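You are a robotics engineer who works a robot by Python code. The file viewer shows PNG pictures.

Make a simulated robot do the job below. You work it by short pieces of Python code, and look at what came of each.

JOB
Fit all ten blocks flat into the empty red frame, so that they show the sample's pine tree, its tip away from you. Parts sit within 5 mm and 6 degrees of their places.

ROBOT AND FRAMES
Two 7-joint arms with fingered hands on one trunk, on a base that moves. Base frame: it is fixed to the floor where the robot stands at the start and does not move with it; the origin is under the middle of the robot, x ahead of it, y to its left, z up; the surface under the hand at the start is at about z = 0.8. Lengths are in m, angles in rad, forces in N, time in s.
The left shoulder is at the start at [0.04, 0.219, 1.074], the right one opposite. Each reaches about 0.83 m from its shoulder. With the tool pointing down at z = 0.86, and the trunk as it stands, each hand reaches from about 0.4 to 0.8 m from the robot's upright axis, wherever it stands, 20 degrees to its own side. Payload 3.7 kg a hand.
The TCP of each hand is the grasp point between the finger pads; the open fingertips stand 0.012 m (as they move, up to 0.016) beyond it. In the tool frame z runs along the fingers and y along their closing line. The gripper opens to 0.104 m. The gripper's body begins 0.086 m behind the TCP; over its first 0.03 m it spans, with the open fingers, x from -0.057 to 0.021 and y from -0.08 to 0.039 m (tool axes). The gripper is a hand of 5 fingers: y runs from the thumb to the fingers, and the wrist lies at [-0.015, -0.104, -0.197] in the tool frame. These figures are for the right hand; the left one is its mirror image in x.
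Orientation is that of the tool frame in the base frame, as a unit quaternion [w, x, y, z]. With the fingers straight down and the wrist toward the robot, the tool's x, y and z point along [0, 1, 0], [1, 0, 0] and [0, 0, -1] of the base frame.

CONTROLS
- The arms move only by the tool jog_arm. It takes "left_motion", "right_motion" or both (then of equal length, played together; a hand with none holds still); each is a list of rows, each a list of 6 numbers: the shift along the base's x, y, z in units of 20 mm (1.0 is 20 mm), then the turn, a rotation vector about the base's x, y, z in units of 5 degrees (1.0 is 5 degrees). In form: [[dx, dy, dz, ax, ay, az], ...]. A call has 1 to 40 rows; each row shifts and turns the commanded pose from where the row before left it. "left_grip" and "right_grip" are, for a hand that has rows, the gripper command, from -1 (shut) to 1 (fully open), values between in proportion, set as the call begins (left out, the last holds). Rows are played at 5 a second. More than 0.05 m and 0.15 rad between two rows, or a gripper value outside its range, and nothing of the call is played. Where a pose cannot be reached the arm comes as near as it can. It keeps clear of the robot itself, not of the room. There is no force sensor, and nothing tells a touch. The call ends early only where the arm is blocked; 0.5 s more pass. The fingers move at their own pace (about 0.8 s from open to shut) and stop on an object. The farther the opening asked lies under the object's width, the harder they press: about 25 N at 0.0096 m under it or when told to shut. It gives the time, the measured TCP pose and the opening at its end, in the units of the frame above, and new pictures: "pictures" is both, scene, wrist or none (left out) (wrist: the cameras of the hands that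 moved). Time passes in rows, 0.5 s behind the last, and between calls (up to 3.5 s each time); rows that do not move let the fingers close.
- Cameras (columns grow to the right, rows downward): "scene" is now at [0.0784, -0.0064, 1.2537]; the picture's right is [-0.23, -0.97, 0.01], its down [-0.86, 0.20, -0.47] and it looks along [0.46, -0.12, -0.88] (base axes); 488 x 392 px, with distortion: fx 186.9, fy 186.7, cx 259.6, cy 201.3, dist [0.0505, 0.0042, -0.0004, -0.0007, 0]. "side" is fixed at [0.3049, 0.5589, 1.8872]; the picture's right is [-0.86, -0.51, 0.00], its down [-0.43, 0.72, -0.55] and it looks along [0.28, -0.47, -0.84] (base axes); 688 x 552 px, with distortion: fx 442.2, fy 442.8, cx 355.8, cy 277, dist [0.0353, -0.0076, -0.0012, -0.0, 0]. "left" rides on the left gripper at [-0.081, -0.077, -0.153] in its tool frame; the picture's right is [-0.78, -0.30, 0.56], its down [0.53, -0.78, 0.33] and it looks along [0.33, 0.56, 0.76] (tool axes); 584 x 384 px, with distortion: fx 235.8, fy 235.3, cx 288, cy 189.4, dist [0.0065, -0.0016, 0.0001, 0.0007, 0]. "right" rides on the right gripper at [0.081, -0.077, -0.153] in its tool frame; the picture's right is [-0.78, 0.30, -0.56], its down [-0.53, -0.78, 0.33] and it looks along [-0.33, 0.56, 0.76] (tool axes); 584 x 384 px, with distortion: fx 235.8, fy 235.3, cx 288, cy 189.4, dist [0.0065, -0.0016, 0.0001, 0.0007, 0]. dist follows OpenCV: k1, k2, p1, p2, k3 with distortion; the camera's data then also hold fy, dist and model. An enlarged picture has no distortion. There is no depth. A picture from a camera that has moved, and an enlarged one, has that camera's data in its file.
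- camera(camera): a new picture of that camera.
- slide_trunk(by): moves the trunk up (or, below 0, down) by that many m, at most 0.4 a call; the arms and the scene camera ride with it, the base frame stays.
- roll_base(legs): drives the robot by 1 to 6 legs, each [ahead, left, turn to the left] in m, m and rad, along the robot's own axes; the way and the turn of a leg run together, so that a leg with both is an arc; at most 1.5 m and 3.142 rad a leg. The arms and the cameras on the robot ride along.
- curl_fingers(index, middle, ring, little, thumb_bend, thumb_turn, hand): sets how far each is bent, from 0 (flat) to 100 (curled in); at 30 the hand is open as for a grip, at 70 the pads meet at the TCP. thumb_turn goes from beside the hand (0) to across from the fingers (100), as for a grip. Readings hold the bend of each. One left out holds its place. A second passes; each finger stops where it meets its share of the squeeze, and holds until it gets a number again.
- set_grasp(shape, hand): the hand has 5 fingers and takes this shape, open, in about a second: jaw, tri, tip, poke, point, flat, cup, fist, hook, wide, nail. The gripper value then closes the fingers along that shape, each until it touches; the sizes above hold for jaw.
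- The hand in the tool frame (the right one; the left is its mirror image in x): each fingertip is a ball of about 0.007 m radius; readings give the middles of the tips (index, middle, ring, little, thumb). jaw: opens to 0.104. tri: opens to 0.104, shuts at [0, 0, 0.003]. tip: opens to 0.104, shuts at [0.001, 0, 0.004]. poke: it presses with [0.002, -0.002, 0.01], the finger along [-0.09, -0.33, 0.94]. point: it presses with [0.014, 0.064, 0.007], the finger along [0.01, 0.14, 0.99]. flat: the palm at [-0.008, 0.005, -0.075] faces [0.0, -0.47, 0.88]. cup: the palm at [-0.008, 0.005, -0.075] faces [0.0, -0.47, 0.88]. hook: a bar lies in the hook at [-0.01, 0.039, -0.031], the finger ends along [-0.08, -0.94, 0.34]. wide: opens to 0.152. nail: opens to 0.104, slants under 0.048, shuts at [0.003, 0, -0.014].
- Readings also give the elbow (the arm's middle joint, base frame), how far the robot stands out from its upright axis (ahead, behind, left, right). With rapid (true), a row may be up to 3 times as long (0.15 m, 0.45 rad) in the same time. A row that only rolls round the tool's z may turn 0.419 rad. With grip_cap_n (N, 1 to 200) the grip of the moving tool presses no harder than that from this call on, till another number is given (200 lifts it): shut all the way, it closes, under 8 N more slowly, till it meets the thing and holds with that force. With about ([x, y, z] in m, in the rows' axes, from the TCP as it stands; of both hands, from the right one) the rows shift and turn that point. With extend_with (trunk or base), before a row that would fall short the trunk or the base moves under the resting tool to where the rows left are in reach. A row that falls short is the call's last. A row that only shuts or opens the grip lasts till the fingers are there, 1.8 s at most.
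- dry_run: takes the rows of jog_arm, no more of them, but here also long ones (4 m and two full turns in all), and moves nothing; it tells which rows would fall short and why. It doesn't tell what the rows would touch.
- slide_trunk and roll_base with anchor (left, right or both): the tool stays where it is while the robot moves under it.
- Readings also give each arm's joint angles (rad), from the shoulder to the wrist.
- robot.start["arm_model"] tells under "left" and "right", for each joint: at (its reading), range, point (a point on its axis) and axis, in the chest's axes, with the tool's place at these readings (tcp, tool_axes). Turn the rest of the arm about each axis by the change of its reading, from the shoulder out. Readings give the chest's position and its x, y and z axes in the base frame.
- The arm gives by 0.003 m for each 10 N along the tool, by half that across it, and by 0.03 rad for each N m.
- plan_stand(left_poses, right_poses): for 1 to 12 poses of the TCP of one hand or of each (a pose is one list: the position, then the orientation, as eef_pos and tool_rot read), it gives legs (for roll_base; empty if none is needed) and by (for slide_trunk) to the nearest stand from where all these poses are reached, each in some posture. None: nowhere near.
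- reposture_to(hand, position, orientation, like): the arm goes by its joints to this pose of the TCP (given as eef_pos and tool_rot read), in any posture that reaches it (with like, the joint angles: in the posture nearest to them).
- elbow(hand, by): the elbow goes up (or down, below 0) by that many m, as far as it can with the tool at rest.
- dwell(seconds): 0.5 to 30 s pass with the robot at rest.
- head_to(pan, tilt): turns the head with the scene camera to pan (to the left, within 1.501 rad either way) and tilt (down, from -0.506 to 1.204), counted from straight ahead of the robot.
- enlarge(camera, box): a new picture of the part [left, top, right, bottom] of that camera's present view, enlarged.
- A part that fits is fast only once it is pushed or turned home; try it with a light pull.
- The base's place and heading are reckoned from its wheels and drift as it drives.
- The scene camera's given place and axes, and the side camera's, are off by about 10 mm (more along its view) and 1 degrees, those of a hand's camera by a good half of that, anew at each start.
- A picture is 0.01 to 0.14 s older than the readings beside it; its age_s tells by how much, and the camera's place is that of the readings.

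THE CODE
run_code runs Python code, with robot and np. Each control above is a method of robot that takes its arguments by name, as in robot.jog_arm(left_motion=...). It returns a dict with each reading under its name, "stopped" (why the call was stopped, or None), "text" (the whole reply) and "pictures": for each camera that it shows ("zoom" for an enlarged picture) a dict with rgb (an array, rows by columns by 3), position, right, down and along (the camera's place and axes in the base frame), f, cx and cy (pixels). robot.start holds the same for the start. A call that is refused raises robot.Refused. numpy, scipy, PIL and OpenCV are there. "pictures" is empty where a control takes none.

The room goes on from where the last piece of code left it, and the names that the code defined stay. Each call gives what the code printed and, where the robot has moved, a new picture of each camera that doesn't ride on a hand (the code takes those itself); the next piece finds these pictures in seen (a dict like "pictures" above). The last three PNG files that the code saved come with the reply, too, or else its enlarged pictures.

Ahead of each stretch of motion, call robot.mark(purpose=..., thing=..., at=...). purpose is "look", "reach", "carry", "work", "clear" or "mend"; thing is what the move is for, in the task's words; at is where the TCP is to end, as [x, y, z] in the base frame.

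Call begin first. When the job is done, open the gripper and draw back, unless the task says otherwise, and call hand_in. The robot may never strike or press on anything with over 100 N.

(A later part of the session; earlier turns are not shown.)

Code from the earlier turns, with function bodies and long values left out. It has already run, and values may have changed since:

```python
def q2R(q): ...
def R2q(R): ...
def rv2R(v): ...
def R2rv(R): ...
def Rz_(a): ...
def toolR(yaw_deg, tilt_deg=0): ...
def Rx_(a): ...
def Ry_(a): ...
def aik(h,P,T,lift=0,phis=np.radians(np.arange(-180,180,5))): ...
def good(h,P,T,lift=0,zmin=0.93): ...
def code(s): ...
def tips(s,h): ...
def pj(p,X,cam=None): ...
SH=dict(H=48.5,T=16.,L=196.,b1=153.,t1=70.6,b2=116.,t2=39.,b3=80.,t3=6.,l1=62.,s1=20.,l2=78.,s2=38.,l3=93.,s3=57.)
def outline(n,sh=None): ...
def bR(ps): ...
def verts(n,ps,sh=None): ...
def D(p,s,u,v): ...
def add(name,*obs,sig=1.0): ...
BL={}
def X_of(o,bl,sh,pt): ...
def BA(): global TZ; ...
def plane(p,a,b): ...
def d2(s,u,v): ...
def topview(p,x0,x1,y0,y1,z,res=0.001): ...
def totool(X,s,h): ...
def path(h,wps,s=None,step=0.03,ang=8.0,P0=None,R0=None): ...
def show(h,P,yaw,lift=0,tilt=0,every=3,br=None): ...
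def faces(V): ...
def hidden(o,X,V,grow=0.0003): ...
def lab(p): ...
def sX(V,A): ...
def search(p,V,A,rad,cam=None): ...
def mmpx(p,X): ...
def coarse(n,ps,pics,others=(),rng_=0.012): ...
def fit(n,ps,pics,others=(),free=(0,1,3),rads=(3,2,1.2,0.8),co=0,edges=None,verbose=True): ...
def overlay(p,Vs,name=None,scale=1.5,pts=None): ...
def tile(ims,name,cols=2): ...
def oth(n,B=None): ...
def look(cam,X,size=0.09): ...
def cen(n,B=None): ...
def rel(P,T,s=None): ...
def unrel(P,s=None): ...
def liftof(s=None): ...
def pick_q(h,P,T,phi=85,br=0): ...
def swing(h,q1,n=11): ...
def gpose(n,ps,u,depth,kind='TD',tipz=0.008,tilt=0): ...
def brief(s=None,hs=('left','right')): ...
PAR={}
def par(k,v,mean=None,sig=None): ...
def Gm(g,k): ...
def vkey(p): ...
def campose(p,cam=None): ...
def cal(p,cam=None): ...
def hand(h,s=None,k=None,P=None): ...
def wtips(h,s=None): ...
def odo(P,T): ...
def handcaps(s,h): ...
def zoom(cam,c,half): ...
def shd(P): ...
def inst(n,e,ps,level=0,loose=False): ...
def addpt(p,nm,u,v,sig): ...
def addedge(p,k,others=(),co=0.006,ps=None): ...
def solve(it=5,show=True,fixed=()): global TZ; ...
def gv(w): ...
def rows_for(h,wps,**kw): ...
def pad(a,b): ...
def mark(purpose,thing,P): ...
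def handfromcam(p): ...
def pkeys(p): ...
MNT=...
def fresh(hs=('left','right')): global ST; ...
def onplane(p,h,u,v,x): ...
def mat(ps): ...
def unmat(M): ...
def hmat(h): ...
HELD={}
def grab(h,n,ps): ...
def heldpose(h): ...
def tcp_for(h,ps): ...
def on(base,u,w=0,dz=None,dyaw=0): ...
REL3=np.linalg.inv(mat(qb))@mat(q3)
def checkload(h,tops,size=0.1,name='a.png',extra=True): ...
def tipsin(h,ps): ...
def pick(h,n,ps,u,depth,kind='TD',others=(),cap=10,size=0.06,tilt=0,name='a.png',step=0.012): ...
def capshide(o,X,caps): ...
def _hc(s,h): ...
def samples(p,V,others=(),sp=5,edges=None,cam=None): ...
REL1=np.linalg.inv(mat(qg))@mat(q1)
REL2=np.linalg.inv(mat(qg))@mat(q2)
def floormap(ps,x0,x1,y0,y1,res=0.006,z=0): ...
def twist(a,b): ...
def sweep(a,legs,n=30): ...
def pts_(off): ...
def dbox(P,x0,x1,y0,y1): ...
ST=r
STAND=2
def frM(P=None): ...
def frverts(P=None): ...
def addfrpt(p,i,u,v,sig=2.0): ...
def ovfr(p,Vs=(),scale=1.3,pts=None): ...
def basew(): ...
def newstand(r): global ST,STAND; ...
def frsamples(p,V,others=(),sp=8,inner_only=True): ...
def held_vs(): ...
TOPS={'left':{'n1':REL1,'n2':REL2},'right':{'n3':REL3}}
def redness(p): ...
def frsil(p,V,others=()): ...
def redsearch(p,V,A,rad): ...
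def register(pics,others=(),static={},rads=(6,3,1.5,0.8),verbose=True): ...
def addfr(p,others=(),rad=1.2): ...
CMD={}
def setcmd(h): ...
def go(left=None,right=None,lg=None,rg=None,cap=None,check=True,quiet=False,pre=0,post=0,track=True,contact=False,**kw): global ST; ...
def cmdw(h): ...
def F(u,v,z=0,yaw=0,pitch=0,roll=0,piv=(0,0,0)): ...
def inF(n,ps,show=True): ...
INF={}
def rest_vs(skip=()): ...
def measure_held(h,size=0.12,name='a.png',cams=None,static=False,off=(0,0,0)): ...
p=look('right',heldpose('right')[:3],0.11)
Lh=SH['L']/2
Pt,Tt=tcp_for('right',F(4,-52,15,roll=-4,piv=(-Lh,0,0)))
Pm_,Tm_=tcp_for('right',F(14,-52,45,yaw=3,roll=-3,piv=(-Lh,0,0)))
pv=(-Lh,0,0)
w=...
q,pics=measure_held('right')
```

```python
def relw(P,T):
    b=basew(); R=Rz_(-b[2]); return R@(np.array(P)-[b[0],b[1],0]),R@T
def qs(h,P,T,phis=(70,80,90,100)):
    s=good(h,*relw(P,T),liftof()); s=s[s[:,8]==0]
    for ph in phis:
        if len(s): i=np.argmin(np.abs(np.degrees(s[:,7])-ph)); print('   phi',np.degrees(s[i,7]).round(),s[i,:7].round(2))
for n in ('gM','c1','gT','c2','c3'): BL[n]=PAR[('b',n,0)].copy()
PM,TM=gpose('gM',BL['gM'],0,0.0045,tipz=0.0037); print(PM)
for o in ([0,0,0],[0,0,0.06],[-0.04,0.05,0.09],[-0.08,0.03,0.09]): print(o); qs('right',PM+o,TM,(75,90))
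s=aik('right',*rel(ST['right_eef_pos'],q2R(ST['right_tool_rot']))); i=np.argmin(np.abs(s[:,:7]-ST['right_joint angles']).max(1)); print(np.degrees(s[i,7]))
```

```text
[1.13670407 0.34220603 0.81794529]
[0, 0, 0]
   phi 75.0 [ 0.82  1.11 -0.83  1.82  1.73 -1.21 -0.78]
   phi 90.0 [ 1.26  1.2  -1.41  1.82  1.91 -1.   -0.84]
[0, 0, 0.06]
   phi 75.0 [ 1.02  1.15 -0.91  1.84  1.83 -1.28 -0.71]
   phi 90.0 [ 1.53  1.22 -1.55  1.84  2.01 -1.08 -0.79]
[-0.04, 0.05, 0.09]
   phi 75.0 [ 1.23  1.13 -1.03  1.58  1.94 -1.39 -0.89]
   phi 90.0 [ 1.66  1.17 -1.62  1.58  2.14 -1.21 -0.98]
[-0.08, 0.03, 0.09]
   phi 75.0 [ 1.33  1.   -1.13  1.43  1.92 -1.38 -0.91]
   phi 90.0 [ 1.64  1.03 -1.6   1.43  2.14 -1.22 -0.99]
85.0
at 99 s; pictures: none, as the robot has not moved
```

```python
INF['bar']=F(-0.6,-50.8); INF['n3']=unmat(mat(INF['bar'])@REL3); del HELD['right']; TOPS['right']={}
p=look('left',heldpose('left')[:3],0.085); PAR[pkeys(p)[-1]][:]=0; ps=heldpose('left')
q=fit('gB',ps,[p],[verts(k,unmat(mat(ps)@M)) for k,M in TOPS['left'].items()],co=0.003,free=range(6)); 
ps_=look('side',ps[:3],0.12); qs_=fit('gB',q,[ps_,p],[verts(k,unmat(mat(q)@M)) for k,M in TOPS['left'].items()],co=0.0,free=range(6)); grab('left','gB',q)
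setcmd('left'); Pc,Rc=hand('right'); Pl,Rl=hand('left')
Pt,Tt=tcp_for('left',F(0,32,14)); Pm_,Tm_=tcp_for('left',F(-16,32,50,yaw=-3)); print(Pt)
mark('clear','long bar block',PM+[-0.03,0.06,0.09])
go(right=[(Pc,Rc),(Pc,Rc),(Pc+[0,0,0.016],Rc,0.016),(Pc+[0,0.002,0.045],Rc,0.03),(Pc+[0,0.04,0.07],toolR(190),0.045),(PM+[-0.03,0.06,0.09],TM,0.04)],rg=gv(0.060),track=False,contact=True); setcmd('right')
mark('carry','big green block with the two small cream blocks',Pt)
go(left=[(Pm_,Tm_,0.024),(Pt,Tt,0.013)],ang=6,post=1)
q,pics=measure_held('left',size=0.1)
```

```text
gB [ 1.1693 -0.0963  0.9256] [133.7  -0.9  -1.5]  left n64/64 med0.05
gB [ 1.1702 -0.0952  0.9259] [ 1.338e+02 -1.000e-01 -9.000e-01]  side n88/94 med0.15 left n59/63 med0.23
[1.07045911 0.10631941 0.83423713]
right [1.0618 0.3384 0.9083] yaw -106.7 z [ 0.012  0.001 -1.   ] w 0.0596 q [ 1.46  1.22 -1.33  1.67  2.05 -1.3  -0.89] el [1.35 0.54 1.07]
   tips [[8.7, 36.6, 4.5], [-9.1, 36.8, 3.9], [0.2, -37.8, 3.0]] [47.0, 47.0, 95.0, 96.0, 48.0, 100.0]
t 104.0 stopped None base [1.5013, 0.0248, 3.109] chest [1.5008, 0.0267, 1.0748]
   right off its command [ 1.4 -2.6  2.6] [-0.03 -0.29 -0.02]
left [1.0166 0.0468 0.839 ] yaw 179.4 z [-0.016 -0.024 -1.   ] w 0.041 q [ 1.69  0.28 -1.82  1.85  0.94 -1.4   1.71] el [ 1.14 -0.25  1.11]
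   tips [[-7.5, 26.7, 4.3], [9.0, 26.7, 3.1], [-0.2, -30.6, 2.7]] [55.0, 54.0, 100.0, 100.0, 55.0, 100.0]
t 107.9 stopped None base [1.5013, 0.0248, 3.109] chest [1.4992, 0.0289, 1.0732]
   left off its command [2.1 0.1 4.3] [-0.19  0.03 -0.05]
reg left [0.6 2.5 0.6] [ 0.18 -0.05  0.07] n 307 med 0.15
reg scene [ 0.2 -0.1  0.6] [ 0.19  0.03 -0.08] n 225 med 0.08
gB [1.0756 0.1048 0.8264] [181.3   1.1   0.5]  left n54/56 med0.14 scene n89/91 med0.21 side n72/72 med0.17
  vs expected [ 0.8 -1.1 -1.4] [1.3 1.  0.3]
  gB in frame: uvz [-1.  29.4 16.8] yaw 1.2 pitch,roll [1.1 0.5] bottom corners [[-77.4, 3.2, 17.0], [76.6, 6.5, 15.7], [34.4, 54.8, 17.0], [-37.4, 53.2, 17.6]]
at 108 s; pictures: scene, side, a.png
```

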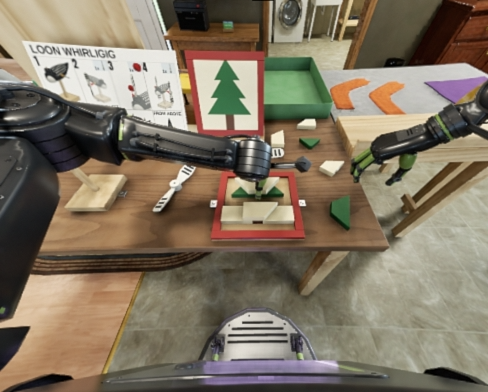

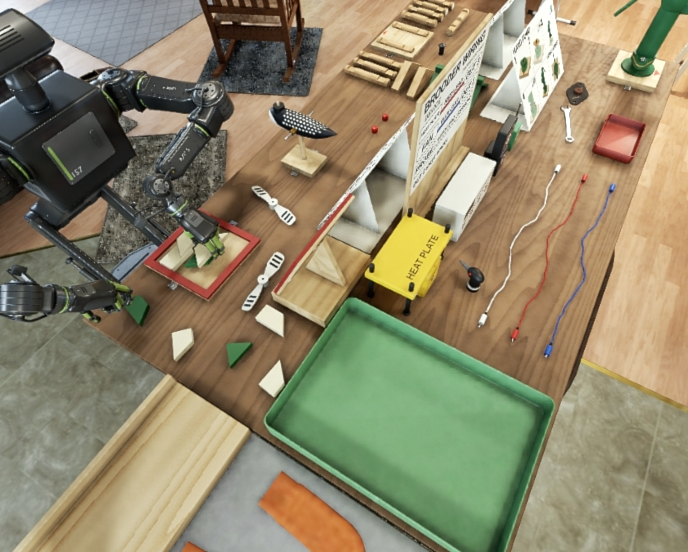

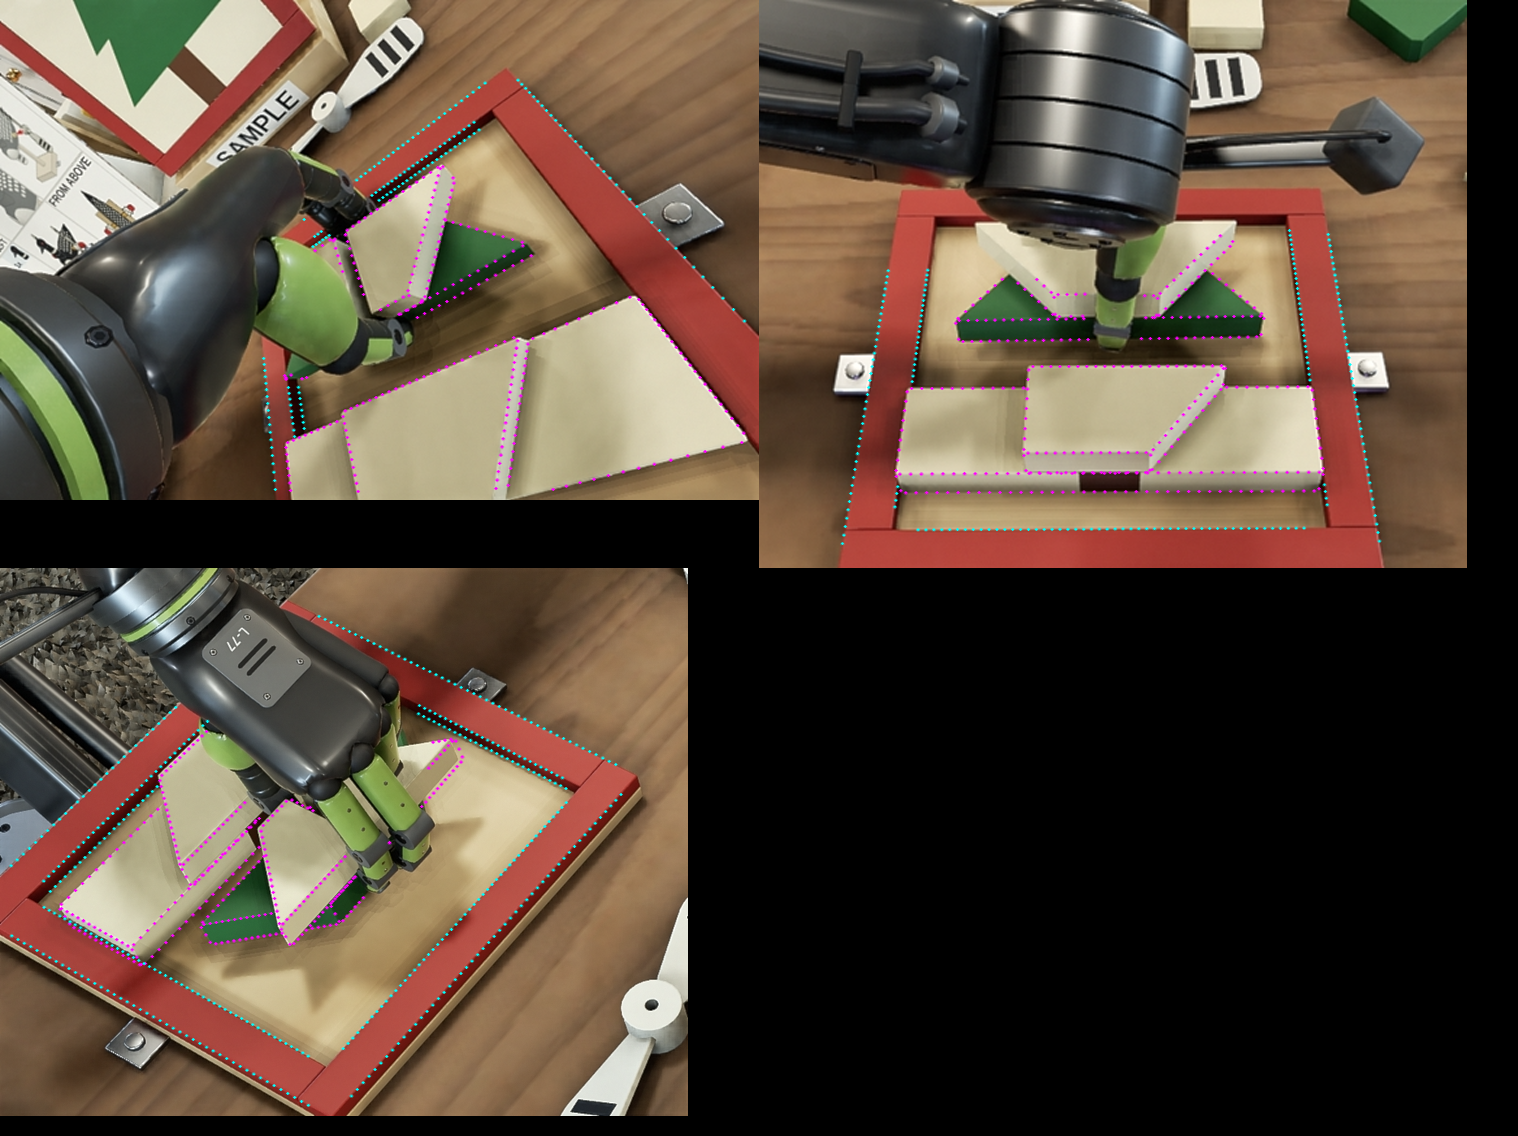

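```python
w=[(*tcp_for('left',F(0,31.5,4)),0.007),(*tcp_for('left',F(0,31.5,-0.3)),0.005)]
go(left=w,track=False,contact=True)
q,pics=measure_held('left',size=0.1); print('tips',((wtips('left')[[0,1,4]]-frM()[:3,3])@frM()[:3,:3]*1000).round(1).tolist())
```

```text
left [1.0141 0.0461 0.8216] yaw 178.2 z [-0.001 -0.013 -1.   ] w 0.0409 q [ 1.65  0.29 -1.84  1.83  0.92 -1.35  1.69] el [ 1.14 -0.25  1.1 ]
   tips [[-9.4, 27.5, 3.9], [9.0, 26.7, 3.1], [-0.2, -30.6, 2.7]] [55.0, 54.0, 100.0, 100.0, 55.0, 100.0]
t 108.9 stopped None base [1.5013, 0.0248, 3.109] chest [1.4994, 0.0289, 1.0732]
   left off its command [ 1.  -0.3  3.3] [-0.    0.2  -0.06]
reg left [ 1.3  1.7 -0.8] [ 0.26 -0.03  0.07] n 343 med 0.11
reg scene [0.2 0.  0.7] [ 0.2   0.03 -0.07] n 207 med 0.06
gB [1.0732 0.1057 0.8098] [-1.801e+02  5.000e-01 -1.000e-01]  left n44/57 med0.10 scene n77/90 med0.25 side n72/72 med0.12
  vs expected [-0.1  1.6  0.9] [-0.1  0.3 -0. ]
  gB in frame: uvz [-0.1 31.8  0.3] yaw -0.1 pitch,roll [ 0.5 -0.1] bottom corners [[-77.1, 7.4, -0.1], [76.9, 7.0, 0.3], [35.9, 56.3, 0.6], [-35.9, 56.5, 0.4]]
tips [[9.4, 62.7, 7.5], [-9.0, 61.9, 8.5], [0.2, 4.6, 8.8]]
at 109 s; pictures: scene, side, a.png
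```

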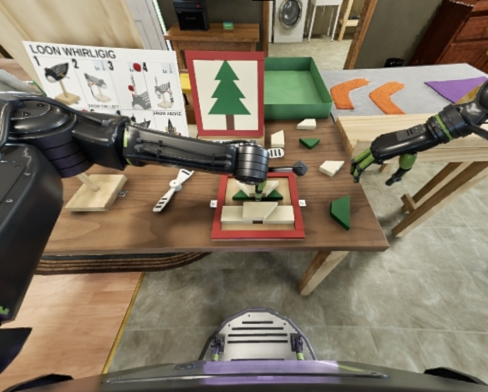

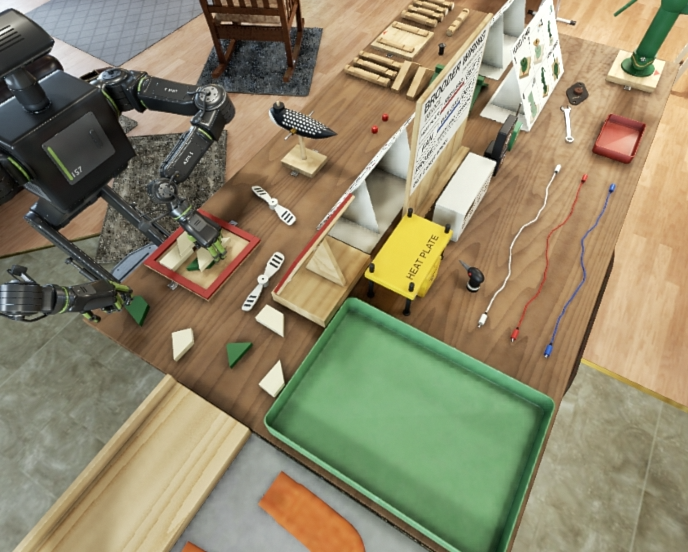

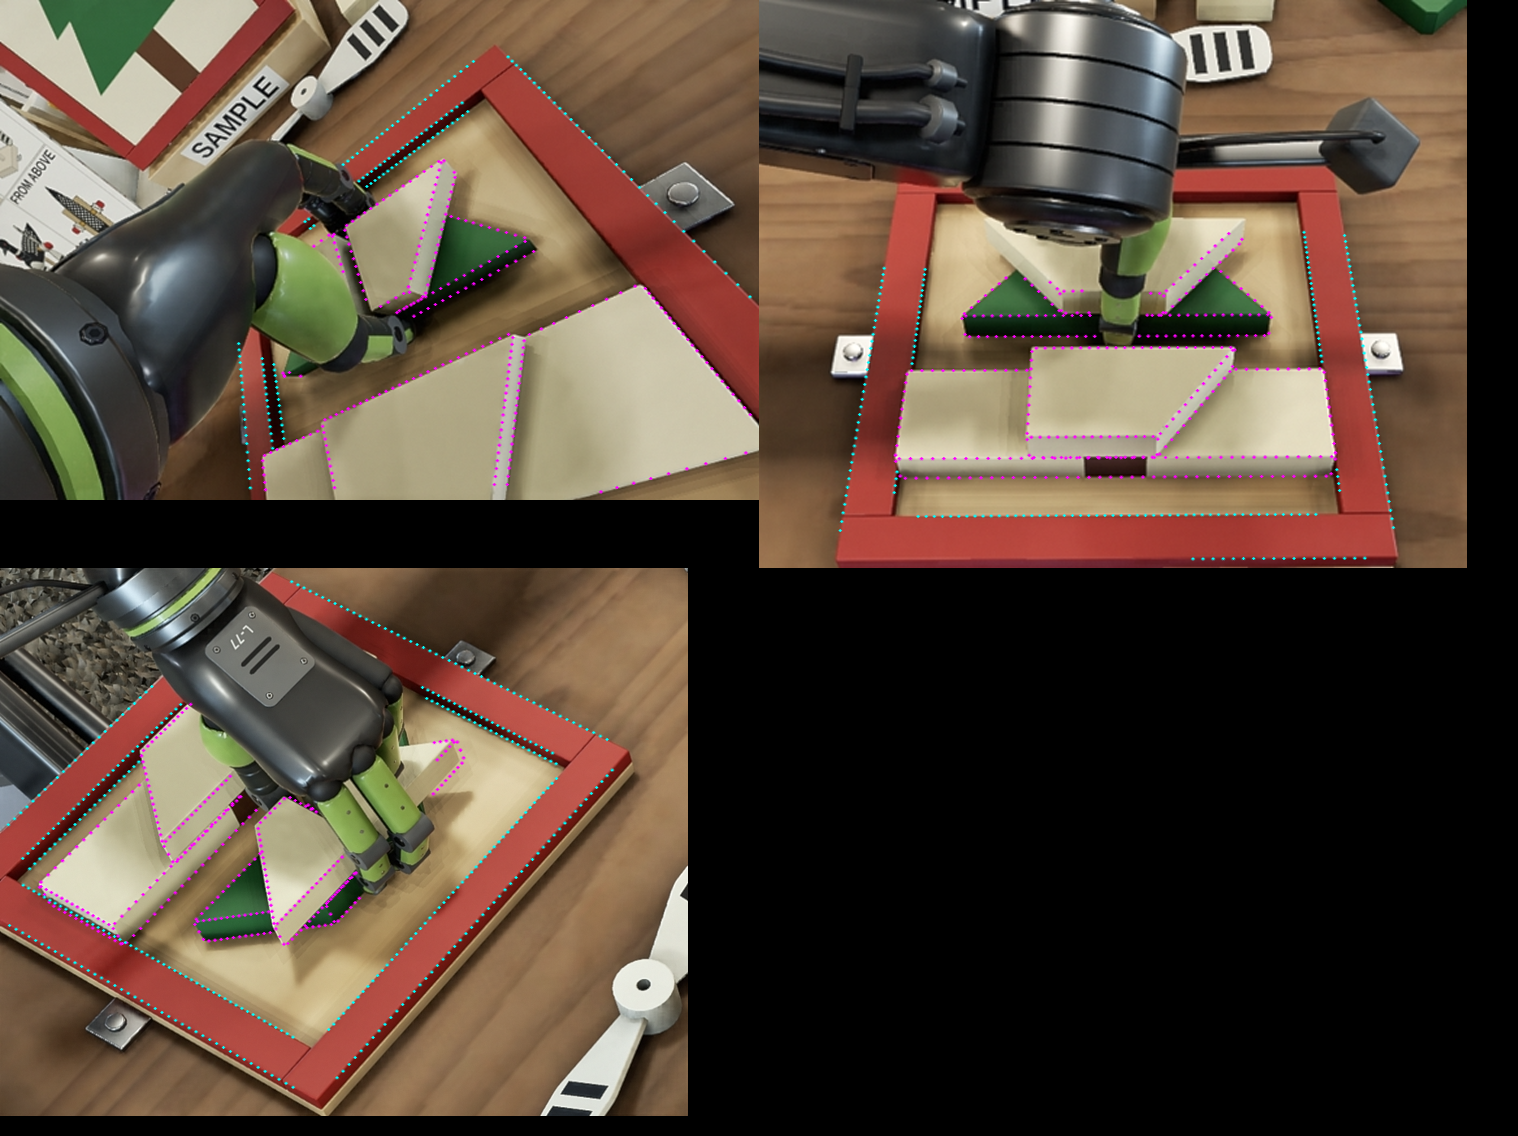

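```python
INF['gB']=F(-0.1,31.8); INF['n1']=unmat(mat(INF['gB'])@REL1); INF['n2']=unmat(mat(INF['gB'])@REL2); del HELD['left']; TOPS['left']={}
def FW(u,v,z): return (frM()@np.array([u/1000,v/1000,z/1000,1]))[:3]
def toF(X): return (np.array(X)-frM()[:3,3])@frM()[:3,:3]*1000
FY=np.degrees(PAR['fr'][2])
def at_tip(u,v,z,T,tip): return FW(u,v,z)-T@np.array(tip),T
tipF=[0,0.036,0.004]; Pc,Rc=hand('left')
w=[(Pc,Rc),(Pc+[0,0,0.001],Rc)]+[(*at_tip(0,v,z,toolR(FY,-a),tipF),0.02) for a,v,z in [(5,68.5,10.5),(11,67,11),(17,65.5,11),(23,64,11),(28,62,11)]]
mark('work','big green block and bar, slid home toward me',at_tip(0,4.5,11,toolR(FY,-28),tipF)[0])
go(left=w,lg=gv(0.058),track=False,contact=True)
def survey(name='a.png',cams=('scene','side'),names=None,co=0.004,free=(0,1,3),centre=None,size=0.13):
    pics=[]; c_=frM()[:3,3] if centre is None else centre
    for cam in cams:
        p=look(cam,c_,size)
        if cam!='side': register([p]+([look(cam,frM()[:3,3],0.14)] if centre is not None else []),rest_vs()+held_vs())
        pics.append(p)
    for it in range(2):
        for n in names or list(INF):
            try: INF[n]=fit(n,INF[n],pics,rest_vs([n])+held_vs(),co=co if it==0 else 0,free=free,rads=(1.5,1,0.7) if it==0 else (0.8,0.6),verbose=False)
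            except Exception as e: print(n,'not seen')
    for n in names or list(INF):
        q,_=inF(n,INF[n],False); print('  %s u %.1f v %.1f z %.1f yaw %.1f'%(n,*(q[:3]*1000),(np.degrees(q[3])-90+180)%360-180),np.degrees(q[4:]).round(1) if len(free)>3 else '')
    tile([ovfr(p,rest_vs()+held_vs(),scale={'side':1.0,'scene':1.45}.get(p['cam'],1.3)) for p in pics],name); return pics
pics=survey(cams=('left','scene','side')); print('tips',toF(wtips('left')[[0,1,4]]).round(1).tolist())
```

```text
left [1.0183 0.0487 0.8413] yaw 177.9 z [ 0.475 -0.015 -0.88 ] w 0.0588 q [ 1.62  0.23 -1.68  1.42  1.49 -1.42  1.2 ] el [ 1.14 -0.23  1.09]
   tips [[-8.8, 35.3, 3.7], [8.8, 36.8, 3.6], [0.5, -37.2, 2.8]] [48.0, 47.0, 95.0, 96.0, 47.0, 100.0]
t 111.6 stopped None base [1.5013, 0.0248, 3.109] chest [1.4997, 0.0295, 1.0754]
   left off its command [3.3 1.7 2.9] [ 0.13 -0.17 -0.28]
reg left [1.5 3.6 1. ] [ 0.09 -0.07  0.  ] n 266 med 0.10
reg scene [-0.3 -0.9  0.7] [ 0.09  0.07 -0.09] n 330 med 0.07
  bar u -0.6 v -50.8 z 0.0 yaw 0.0 
  n3 u -39.9 v -51.1 z 16.9 yaw -0.3 
  gB u 0.0 v 26.8 z 0.0 yaw -1.5 
  n1 u 2.7 v 27.0 z 16.9 yaw -1.5 
  n2 u -5.1 v 28.4 z 16.9 yaw -1.4 
tips [[11.6, 60.3, 11.2], [-6.0, 61.8, 10.6], [2.0, -3.0, 46.5]]
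at 112 s; pictures: scene, side, a.png
```

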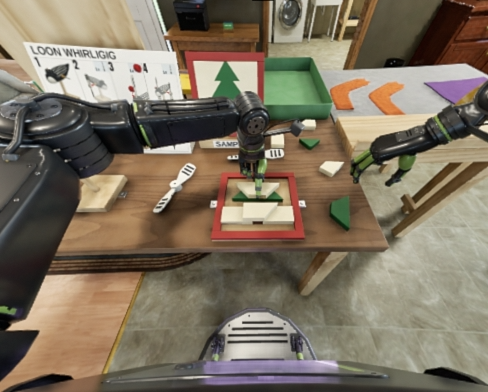

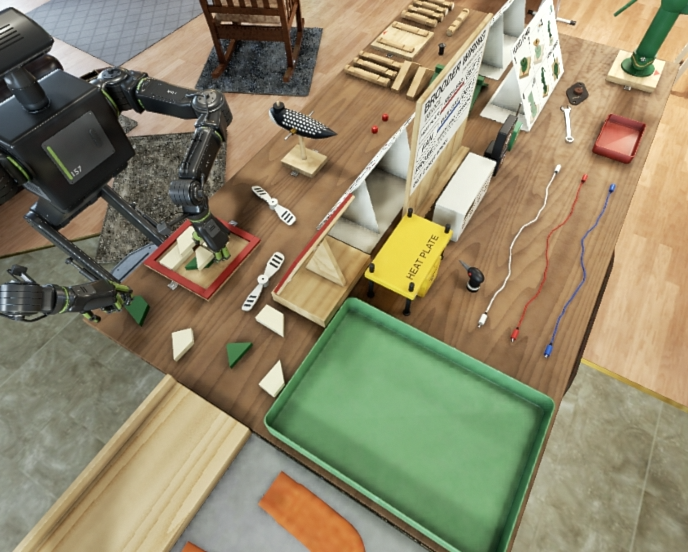

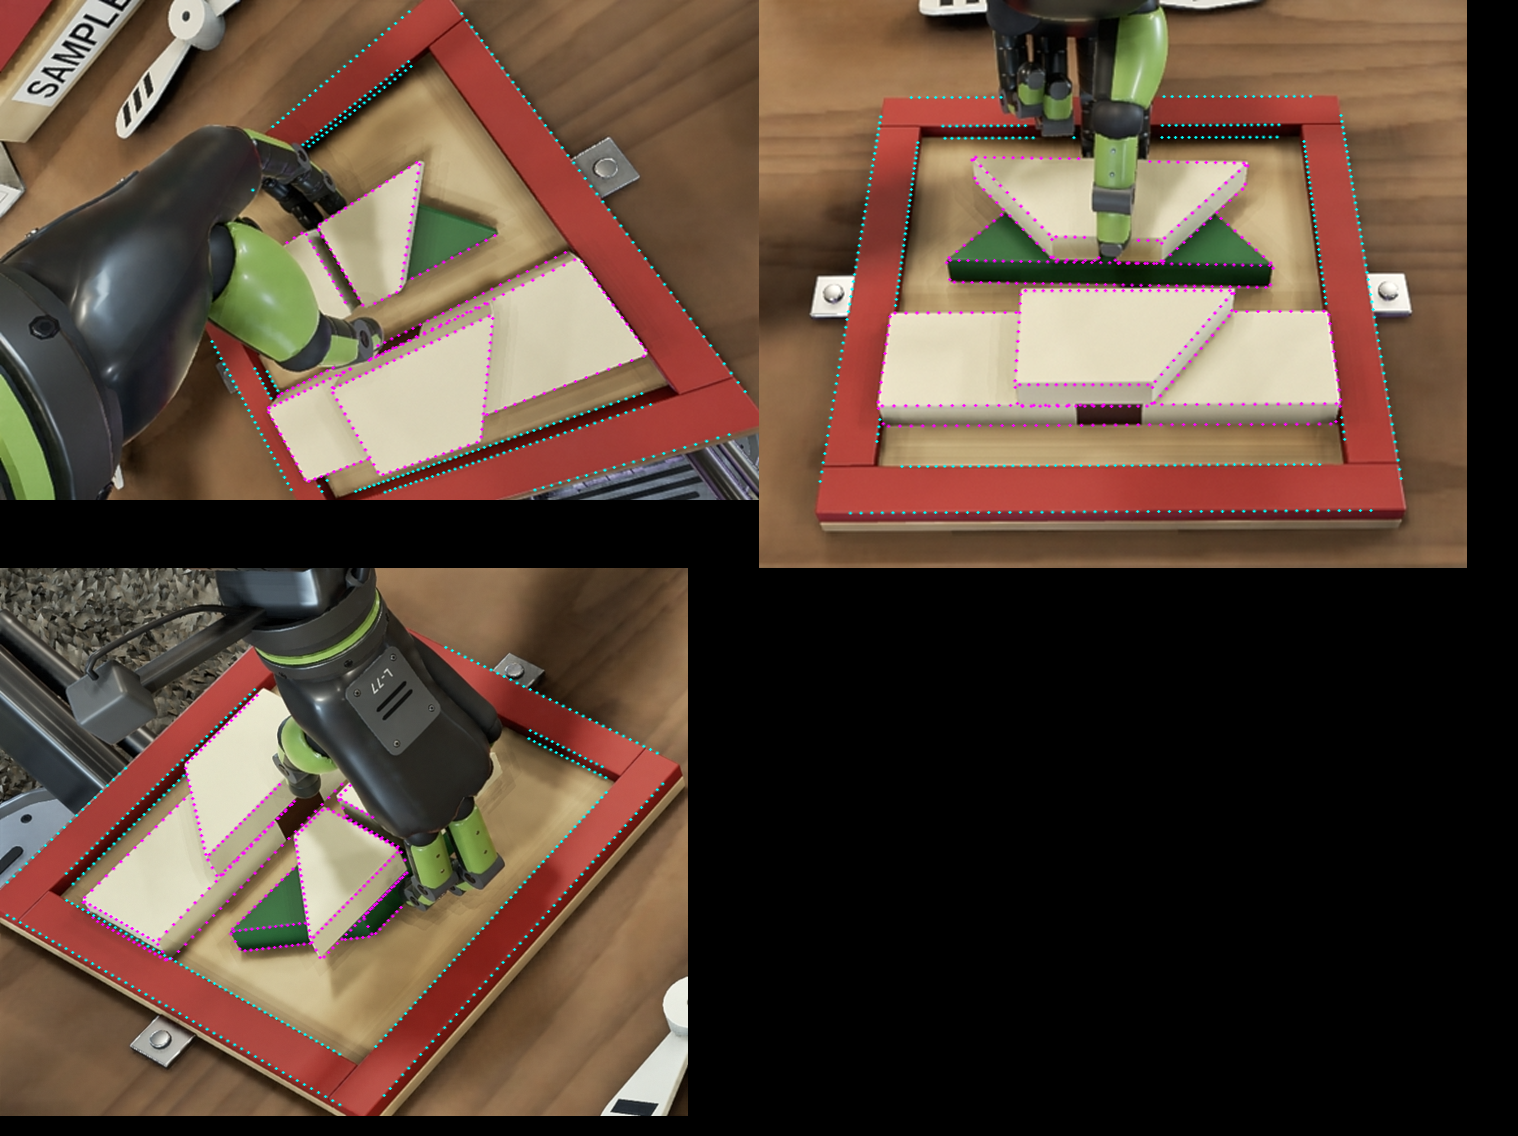

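```python
Pc,Rc=hand('left'); ev=frM()[:3,1]; eu=frM()[:3,0]; ez=np.array([0,0,1.])
go(left=[(Pc-0.048*ev,Rc,0.008),(Pc-0.055*ev,Rc,0.0035)],track=False,contact=True)
rel3=np.linalg.inv(mat(INF['bar']))@mat(INF['n3']); r1=np.linalg.inv(mat(INF['gB']))@mat(INF['n1']); r2=np.linalg.inv(mat(INF['gB']))@mat(INF['n2'])
INF['bar']=F(-0.4,-75.5); INF['gB']=F(0,-26.2); INF['n3']=unmat(mat(INF['bar'])@rel3); INF['n1']=unmat(mat(INF['gB'])@r1); INF['n2']=unmat(mat(INF['gB'])@r2)
pics=survey(cams=('left','scene','side'))
```

```text
left [1.073  0.0455 0.8406] yaw 178.1 z [ 0.474 -0.015 -0.88 ] w 0.0588 q [ 1.64  0.29 -1.7   1.67  1.47 -1.43  1.39] el [ 1.14 -0.26  1.1 ]
   tips [[-9.5, 37.2, 4.6], [8.8, 36.8, 3.6], [0.5, -37.2, 2.8]] [47.0, 47.0, 95.0, 96.0, 47.0, 100.0]
t 113.6 stopped None base [1.5012, 0.0248, 3.109] chest [1.4989, 0.029, 1.0768]
   left off its command [2.6 0.3 1.8] [ 0.06 -0.14 -0.14]
reg left [1.8 3.3 0.7] [ 0.35 -0.19 -0.03] n 229 med 0.07
reg scene [ 0.4 -0.   0.4] [ 0.15  0.01 -0.03] n 267 med 0.06
  bar u -0.3 v -75.1 z 0.0 yaw -0.2 
  n3 u -39.4 v -74.8 z 16.9 yaw -0.4 
  gB u -0.3 v -26.0 z 0.0 yaw -0.1 
  n1 u 2.3 v -25.8 z 16.9 yaw -0.4 
  n2 u -5.3 v -24.6 z 16.9 yaw 0.1
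at 114 s; pictures: scene, side, a.png
```

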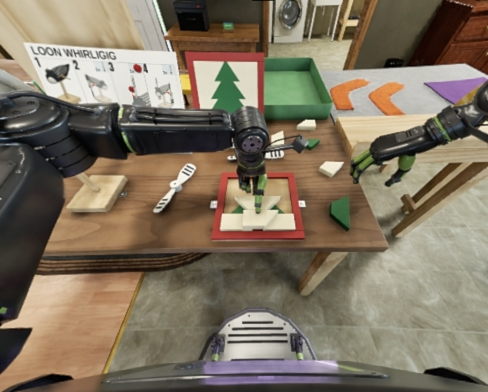

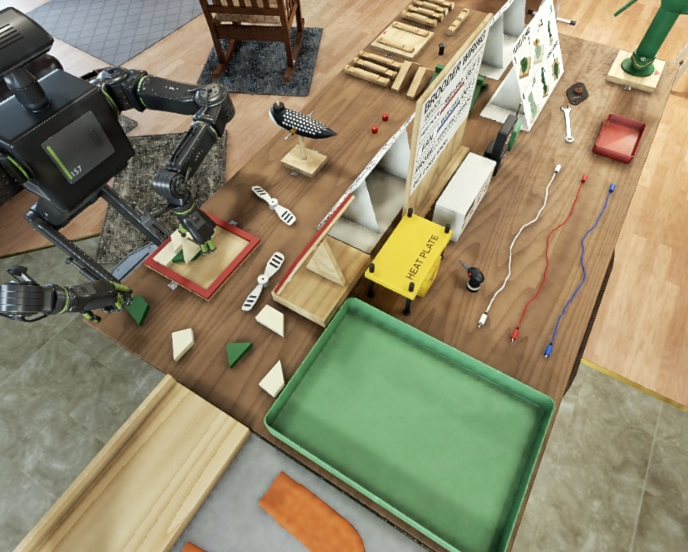

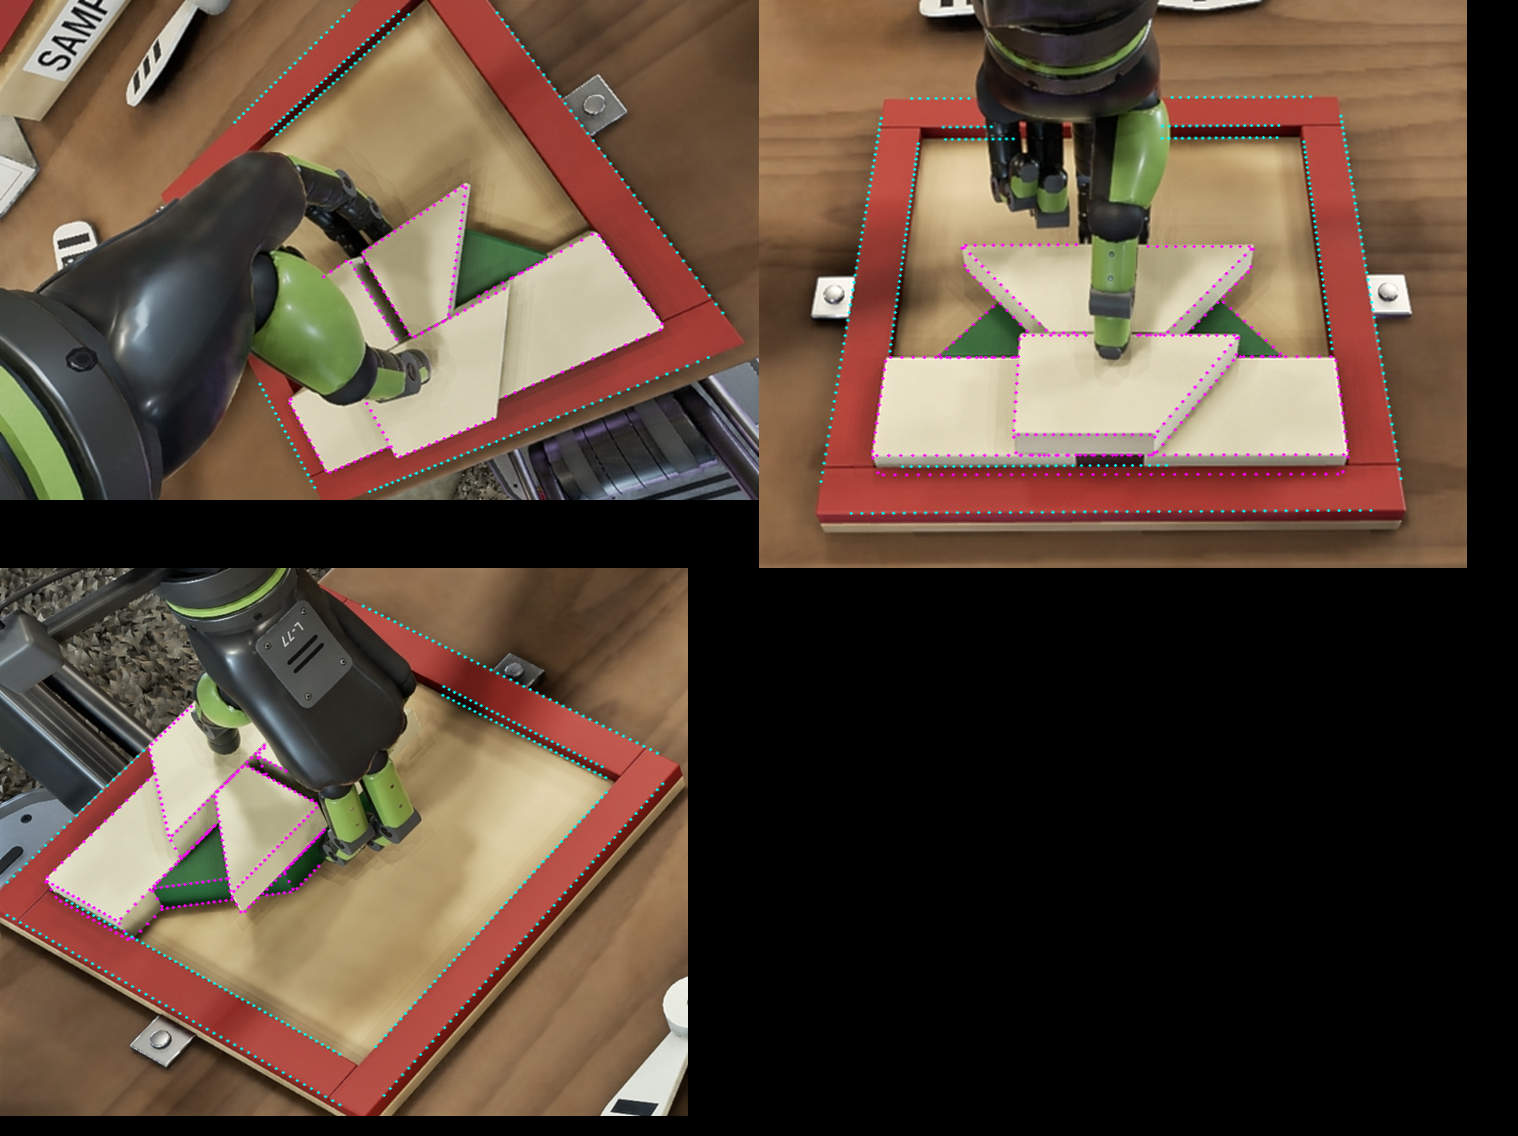

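```python
Pc,Rc=hand('left')
# lengthwise grip on n3: fingers on its straight side, thumb on its slant, closing along the bisector
M3=mat(INF['n3']); com=np.array([0.0386,0.002]); ang=np.radians(-18.5); dvec=np.array([np.cos(ang),np.sin(ang)])
pa=com-dvec*com[0]/dvec[0]; sl=(SH['l3']-SH['s3'])/SH['H']; t_=((SH['l3']+SH['s3'])/2000+sl*com[1]-com[0])/(dvec[0]-sl*dvec[1]); pb=com+t_*dvec
print(pa,pb,np.linalg.norm(pb-pa)); mid=(pa+pb)/2
T3=toolR(np.degrees(INF['n3'][3])+90-18.5); P3=(M3@np.r_[mid,SH['T']/1000-0.005,1])[:3]+[0,0,0.0037]; print(P3); qs('right',P3,T3,(85,))
PARK=np.array([1.228,-0.19,0.95]); mark('reach','large cream block',P3)
setcmd('right')
go(left=[(Pc+0.006*ev+0.004*ez,Rc),(Pc+0.010*ev+0.045*ez,toolR(FY,-24),0.022),(Pc+[0.02,-0.08,0.085],toolR(FY-10,-12),0.04),(PARK,toolR(FY-30),0.04)],
   right=[(cmdw('right')[0],cmdw('right')[1])]*4+[(P3+[0,0.04,0.062],T3,0.036),(P3+[0,0,0.03],T3,0.018)],rg=gv(0.088),post=1)
pics=survey(cams=('right','scene','side'),centre=P3,size=0.11); print('tips',toF(wtips('right')[[0,1,4]]).round(1).tolist())
```

```text
[6.93889390e-18 1.49153793e-02] [ 0.06976503 -0.00842767] 0.0735666885720889
[1.17682841 0.10133193 0.84219565]
   phi 85.0 [ 1.39  0.66 -1.51  2.06  1.32 -0.95  0.19]
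left [ 1.1641 -0.2554  0.9495] yaw 148.3 z [ 0.     0.002 -1.   ] w 0.0579 q [ 1.86  1.67 -1.5   2.41  1.66 -1.2   0.26] el [ 1.46 -0.51  1.07]
   tips [[-8.4, 35.9, 3.2], [9.4, 35.3, 3.6], [0.5, -37.2, 2.8]] [48.0, 48.0, 95.0, 96.0, 47.0, 100.0]
right [1.121  0.0375 0.8697] yaw -110.4 z [-0.005 -0.004 -1.   ] w 0.0871 q [ 1.5   0.64 -1.5   2.1   1.38 -0.98  0.25] el [1.21 0.43 1.05]
   tips [[9.3, 50.8, 3.6], [-8.9, 50.5, 3.6], [-0.2, -51.5, 3.1]] [36.0, 36.0, 95.0, 96.0, 37.0, 98.0]
t 117.8 stopped None base [1.5013, 0.0248, 3.109] chest [1.5004, 0.0259, 1.0715]
   left off its command [2.  0.2 0.1] [ 0.14 -0.05  0.1 ]
   right off its command [-0.6 -0.3 -2.9] [-0.2   0.25  0.25]
reg right [ 1.  -0.6 -1.1] [-0.    0.16 -0.03] n 162 med 0.03
reg scene [ 0.4 -0.2  0.6] [ 0.13  0.   -0.05] n 255 med 0.08
  bar u -0.3 v -75.4 z 0.0 yaw 0.0 
  n3 u -39.5 v -74.6 z 16.9 yaw -0.5 
  gB u -0.4 v -26.3 z 0.0 yaw 0.1 
  n1 u 2.3 v -26.6 z 16.9 yaw -0.5 
  n2 u -5.5 v -26.0 z 16.9 yaw 0.9 
tips [[-56.4, -64.5, 56.2], [-50.3, -47.3, 56.3], [43.6, -88.1, 56.3]]
at 118 s; pictures: scene, side, a.png
```

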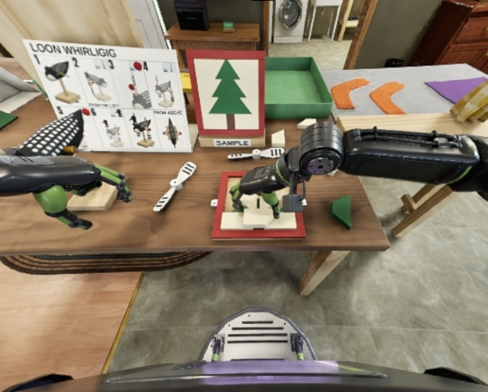

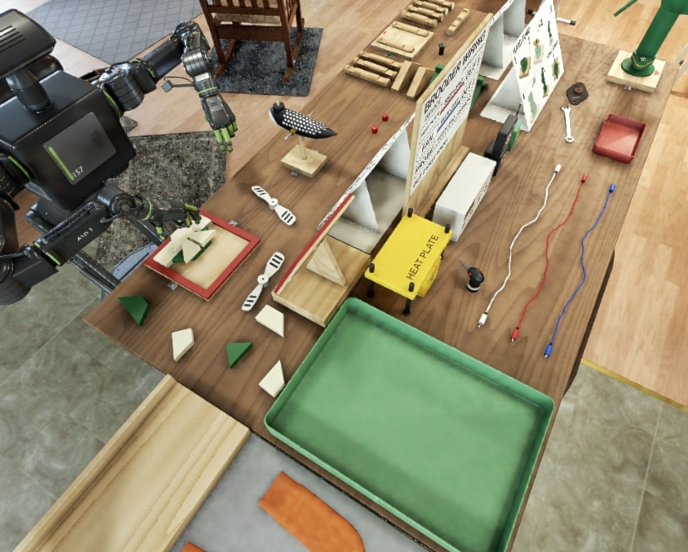

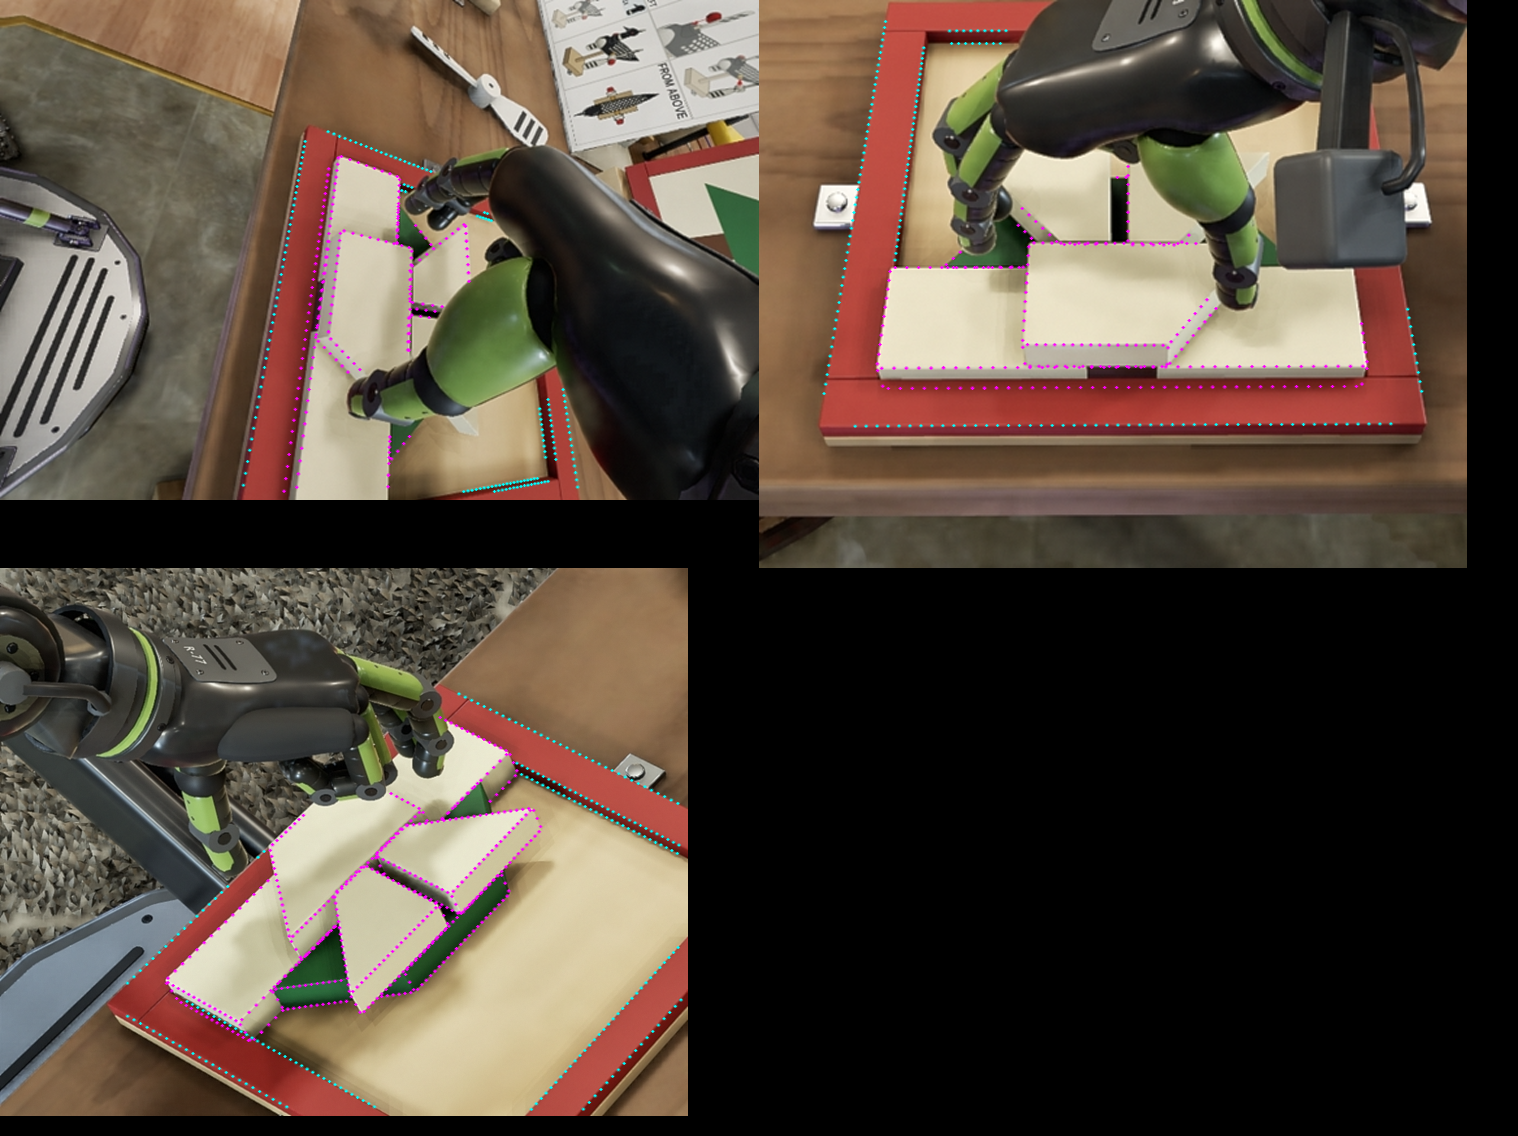

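```python
def rim_vs():
    V=frverts(); out=[]
    for i in range(4):
        j=(i+1)%4; out.append(V[[8+i,8+j,j,i,12+i,12+j,4+j,4+i]])
    return out
_samples=samples
def samples(p,V,others=(),sp=5,edges=None,cam=None):
    near=np.abs(toF(V.mean(0))[:2]).max()<130
    return _samples(p,V,list(others)+(rim_vs() if near else []),sp,edges,cam)
def sync(h,p):
    """take the hand's pose from its registered camera view"""
    global ST
    v=PAR[pkeys(p)[-1]]; campose(p); R=p['_R']@rv2R(v[3:])@MNT[h][1].T; P=p['position']+p['_R']@v[:3]-R@MNT[h][0]
    ST=dict(ST); ST[h+'_eef_pos']=list(P); ST[h+'_tool_rot']=R2q(R)
sync('right',pics[0]); print('tips',toF(wtips('right')[[0,1,4]]).round(1).tolist())
M3=mat(INF['n3']); P3=(M3@np.r_[mid+[-0.002,-0.0062],SH['T']/1000-0.005,1])[:3]+[0,0,0.0037]
go(right=[(P3+[0,0,0.012],T3,0.01),(P3,T3,0.006)],track=False)
pics=survey(cams=('right','scene'),centre=P3,size=0.09,names=['n3']); sync('right',pics[0]); tb=toF(wtips('right')[[0,1,4]]); print('tips',tb.round(1).tolist())
assert tb[:,2].max()<32 and tb[1,1]<-50.5
go(right=[],rg=-1,cap=10)
pics=survey(cams=('right','scene','side'),centre=P3,size=0.09,names=['n3','n1','n2'],name='b.png'); sync('right',pics[0]); print('tips',toF(wtips('right')[[0,1,4]]).round(1).tolist())
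```

```text
tips [[-56.5, -63.8, 58.2], [-50.4, -46.7, 58.3], [43.4, -87.6, 58.1]]
right [1.1266 0.0369 0.8424] yaw -110.8 z [ 0.004  0.002 -1.   ] w 0.0871 q [ 1.44  0.64 -1.54  2.11  1.3  -0.96  0.28] el [1.21 0.43 1.04]
   tips [[9.3, 50.8, 3.6], [-8.9, 50.5, 3.6], [-0.2, -51.5, 3.1]] [36.0, 36.0, 95.0, 96.0, 37.0, 98.0]
t 119.0 stopped None base [1.5013, 0.0248, 3.109] chest [1.5004, 0.0259, 1.0716]
   right off its command [-0.7  0.9  0.1] [-0.03  0.13 -0.  ]
reg right [ 0.8 -0.3 -1.6] [-0.01  0.07 -0.03] n 119 med 0.05
reg scene [ 0.7 -0.1  0.5] [ 0.12 -0.03 -0.02] n 249 med 0.10
  n3 u -39.4 v -74.7 z 16.9 yaw -0.2 
tips [[-56.4, -69.8, 30.6], [-50.1, -52.7, 30.5], [43.4, -94.2, 31.4]]
right [1.1268 0.0367 0.8425] yaw -110.8 z [ 0.004  0.002 -1.   ] w 0.0667 q [ 1.44  0.64 -1.54  2.11  1.3  -0.96  0.28] el [1.21 0.43 1.04]
   tips [[8.7, 36.8, 4.3], [-7.8, 43.0, 3.9], [0.1, -42.9, 2.8]] [48.0, 43.0, 95.0, 96.0, 44.0, 99.0]
t 120.3 stopped None base [1.5013, 0.0248, 3.109] chest [1.5004, 0.0258, 1.0715]
reg right [ 0.6 -0.3 -1.7] [ 0.01  0.08 -0.03] n 121 med 0.05
reg scene [ 0.5 -0.2  0.5] [ 0.12 -0.01 -0.04] n 249 med 0.11
  n3 u -36.8 v -74.7 z 16.9 yaw -0.6 
  n1 u 2.3 v -26.7 z 16.9 yaw -0.3 
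  n2 u -4.0 v -25.9 z 16.9 yaw 1.1 
tips [[-43.1, -74.2, 30.0], [-43.6, -56.6, 30.3], [35.0, -92.0, 31.7]]
at 120 s; pictures: scene, side, a.png, b.png
```

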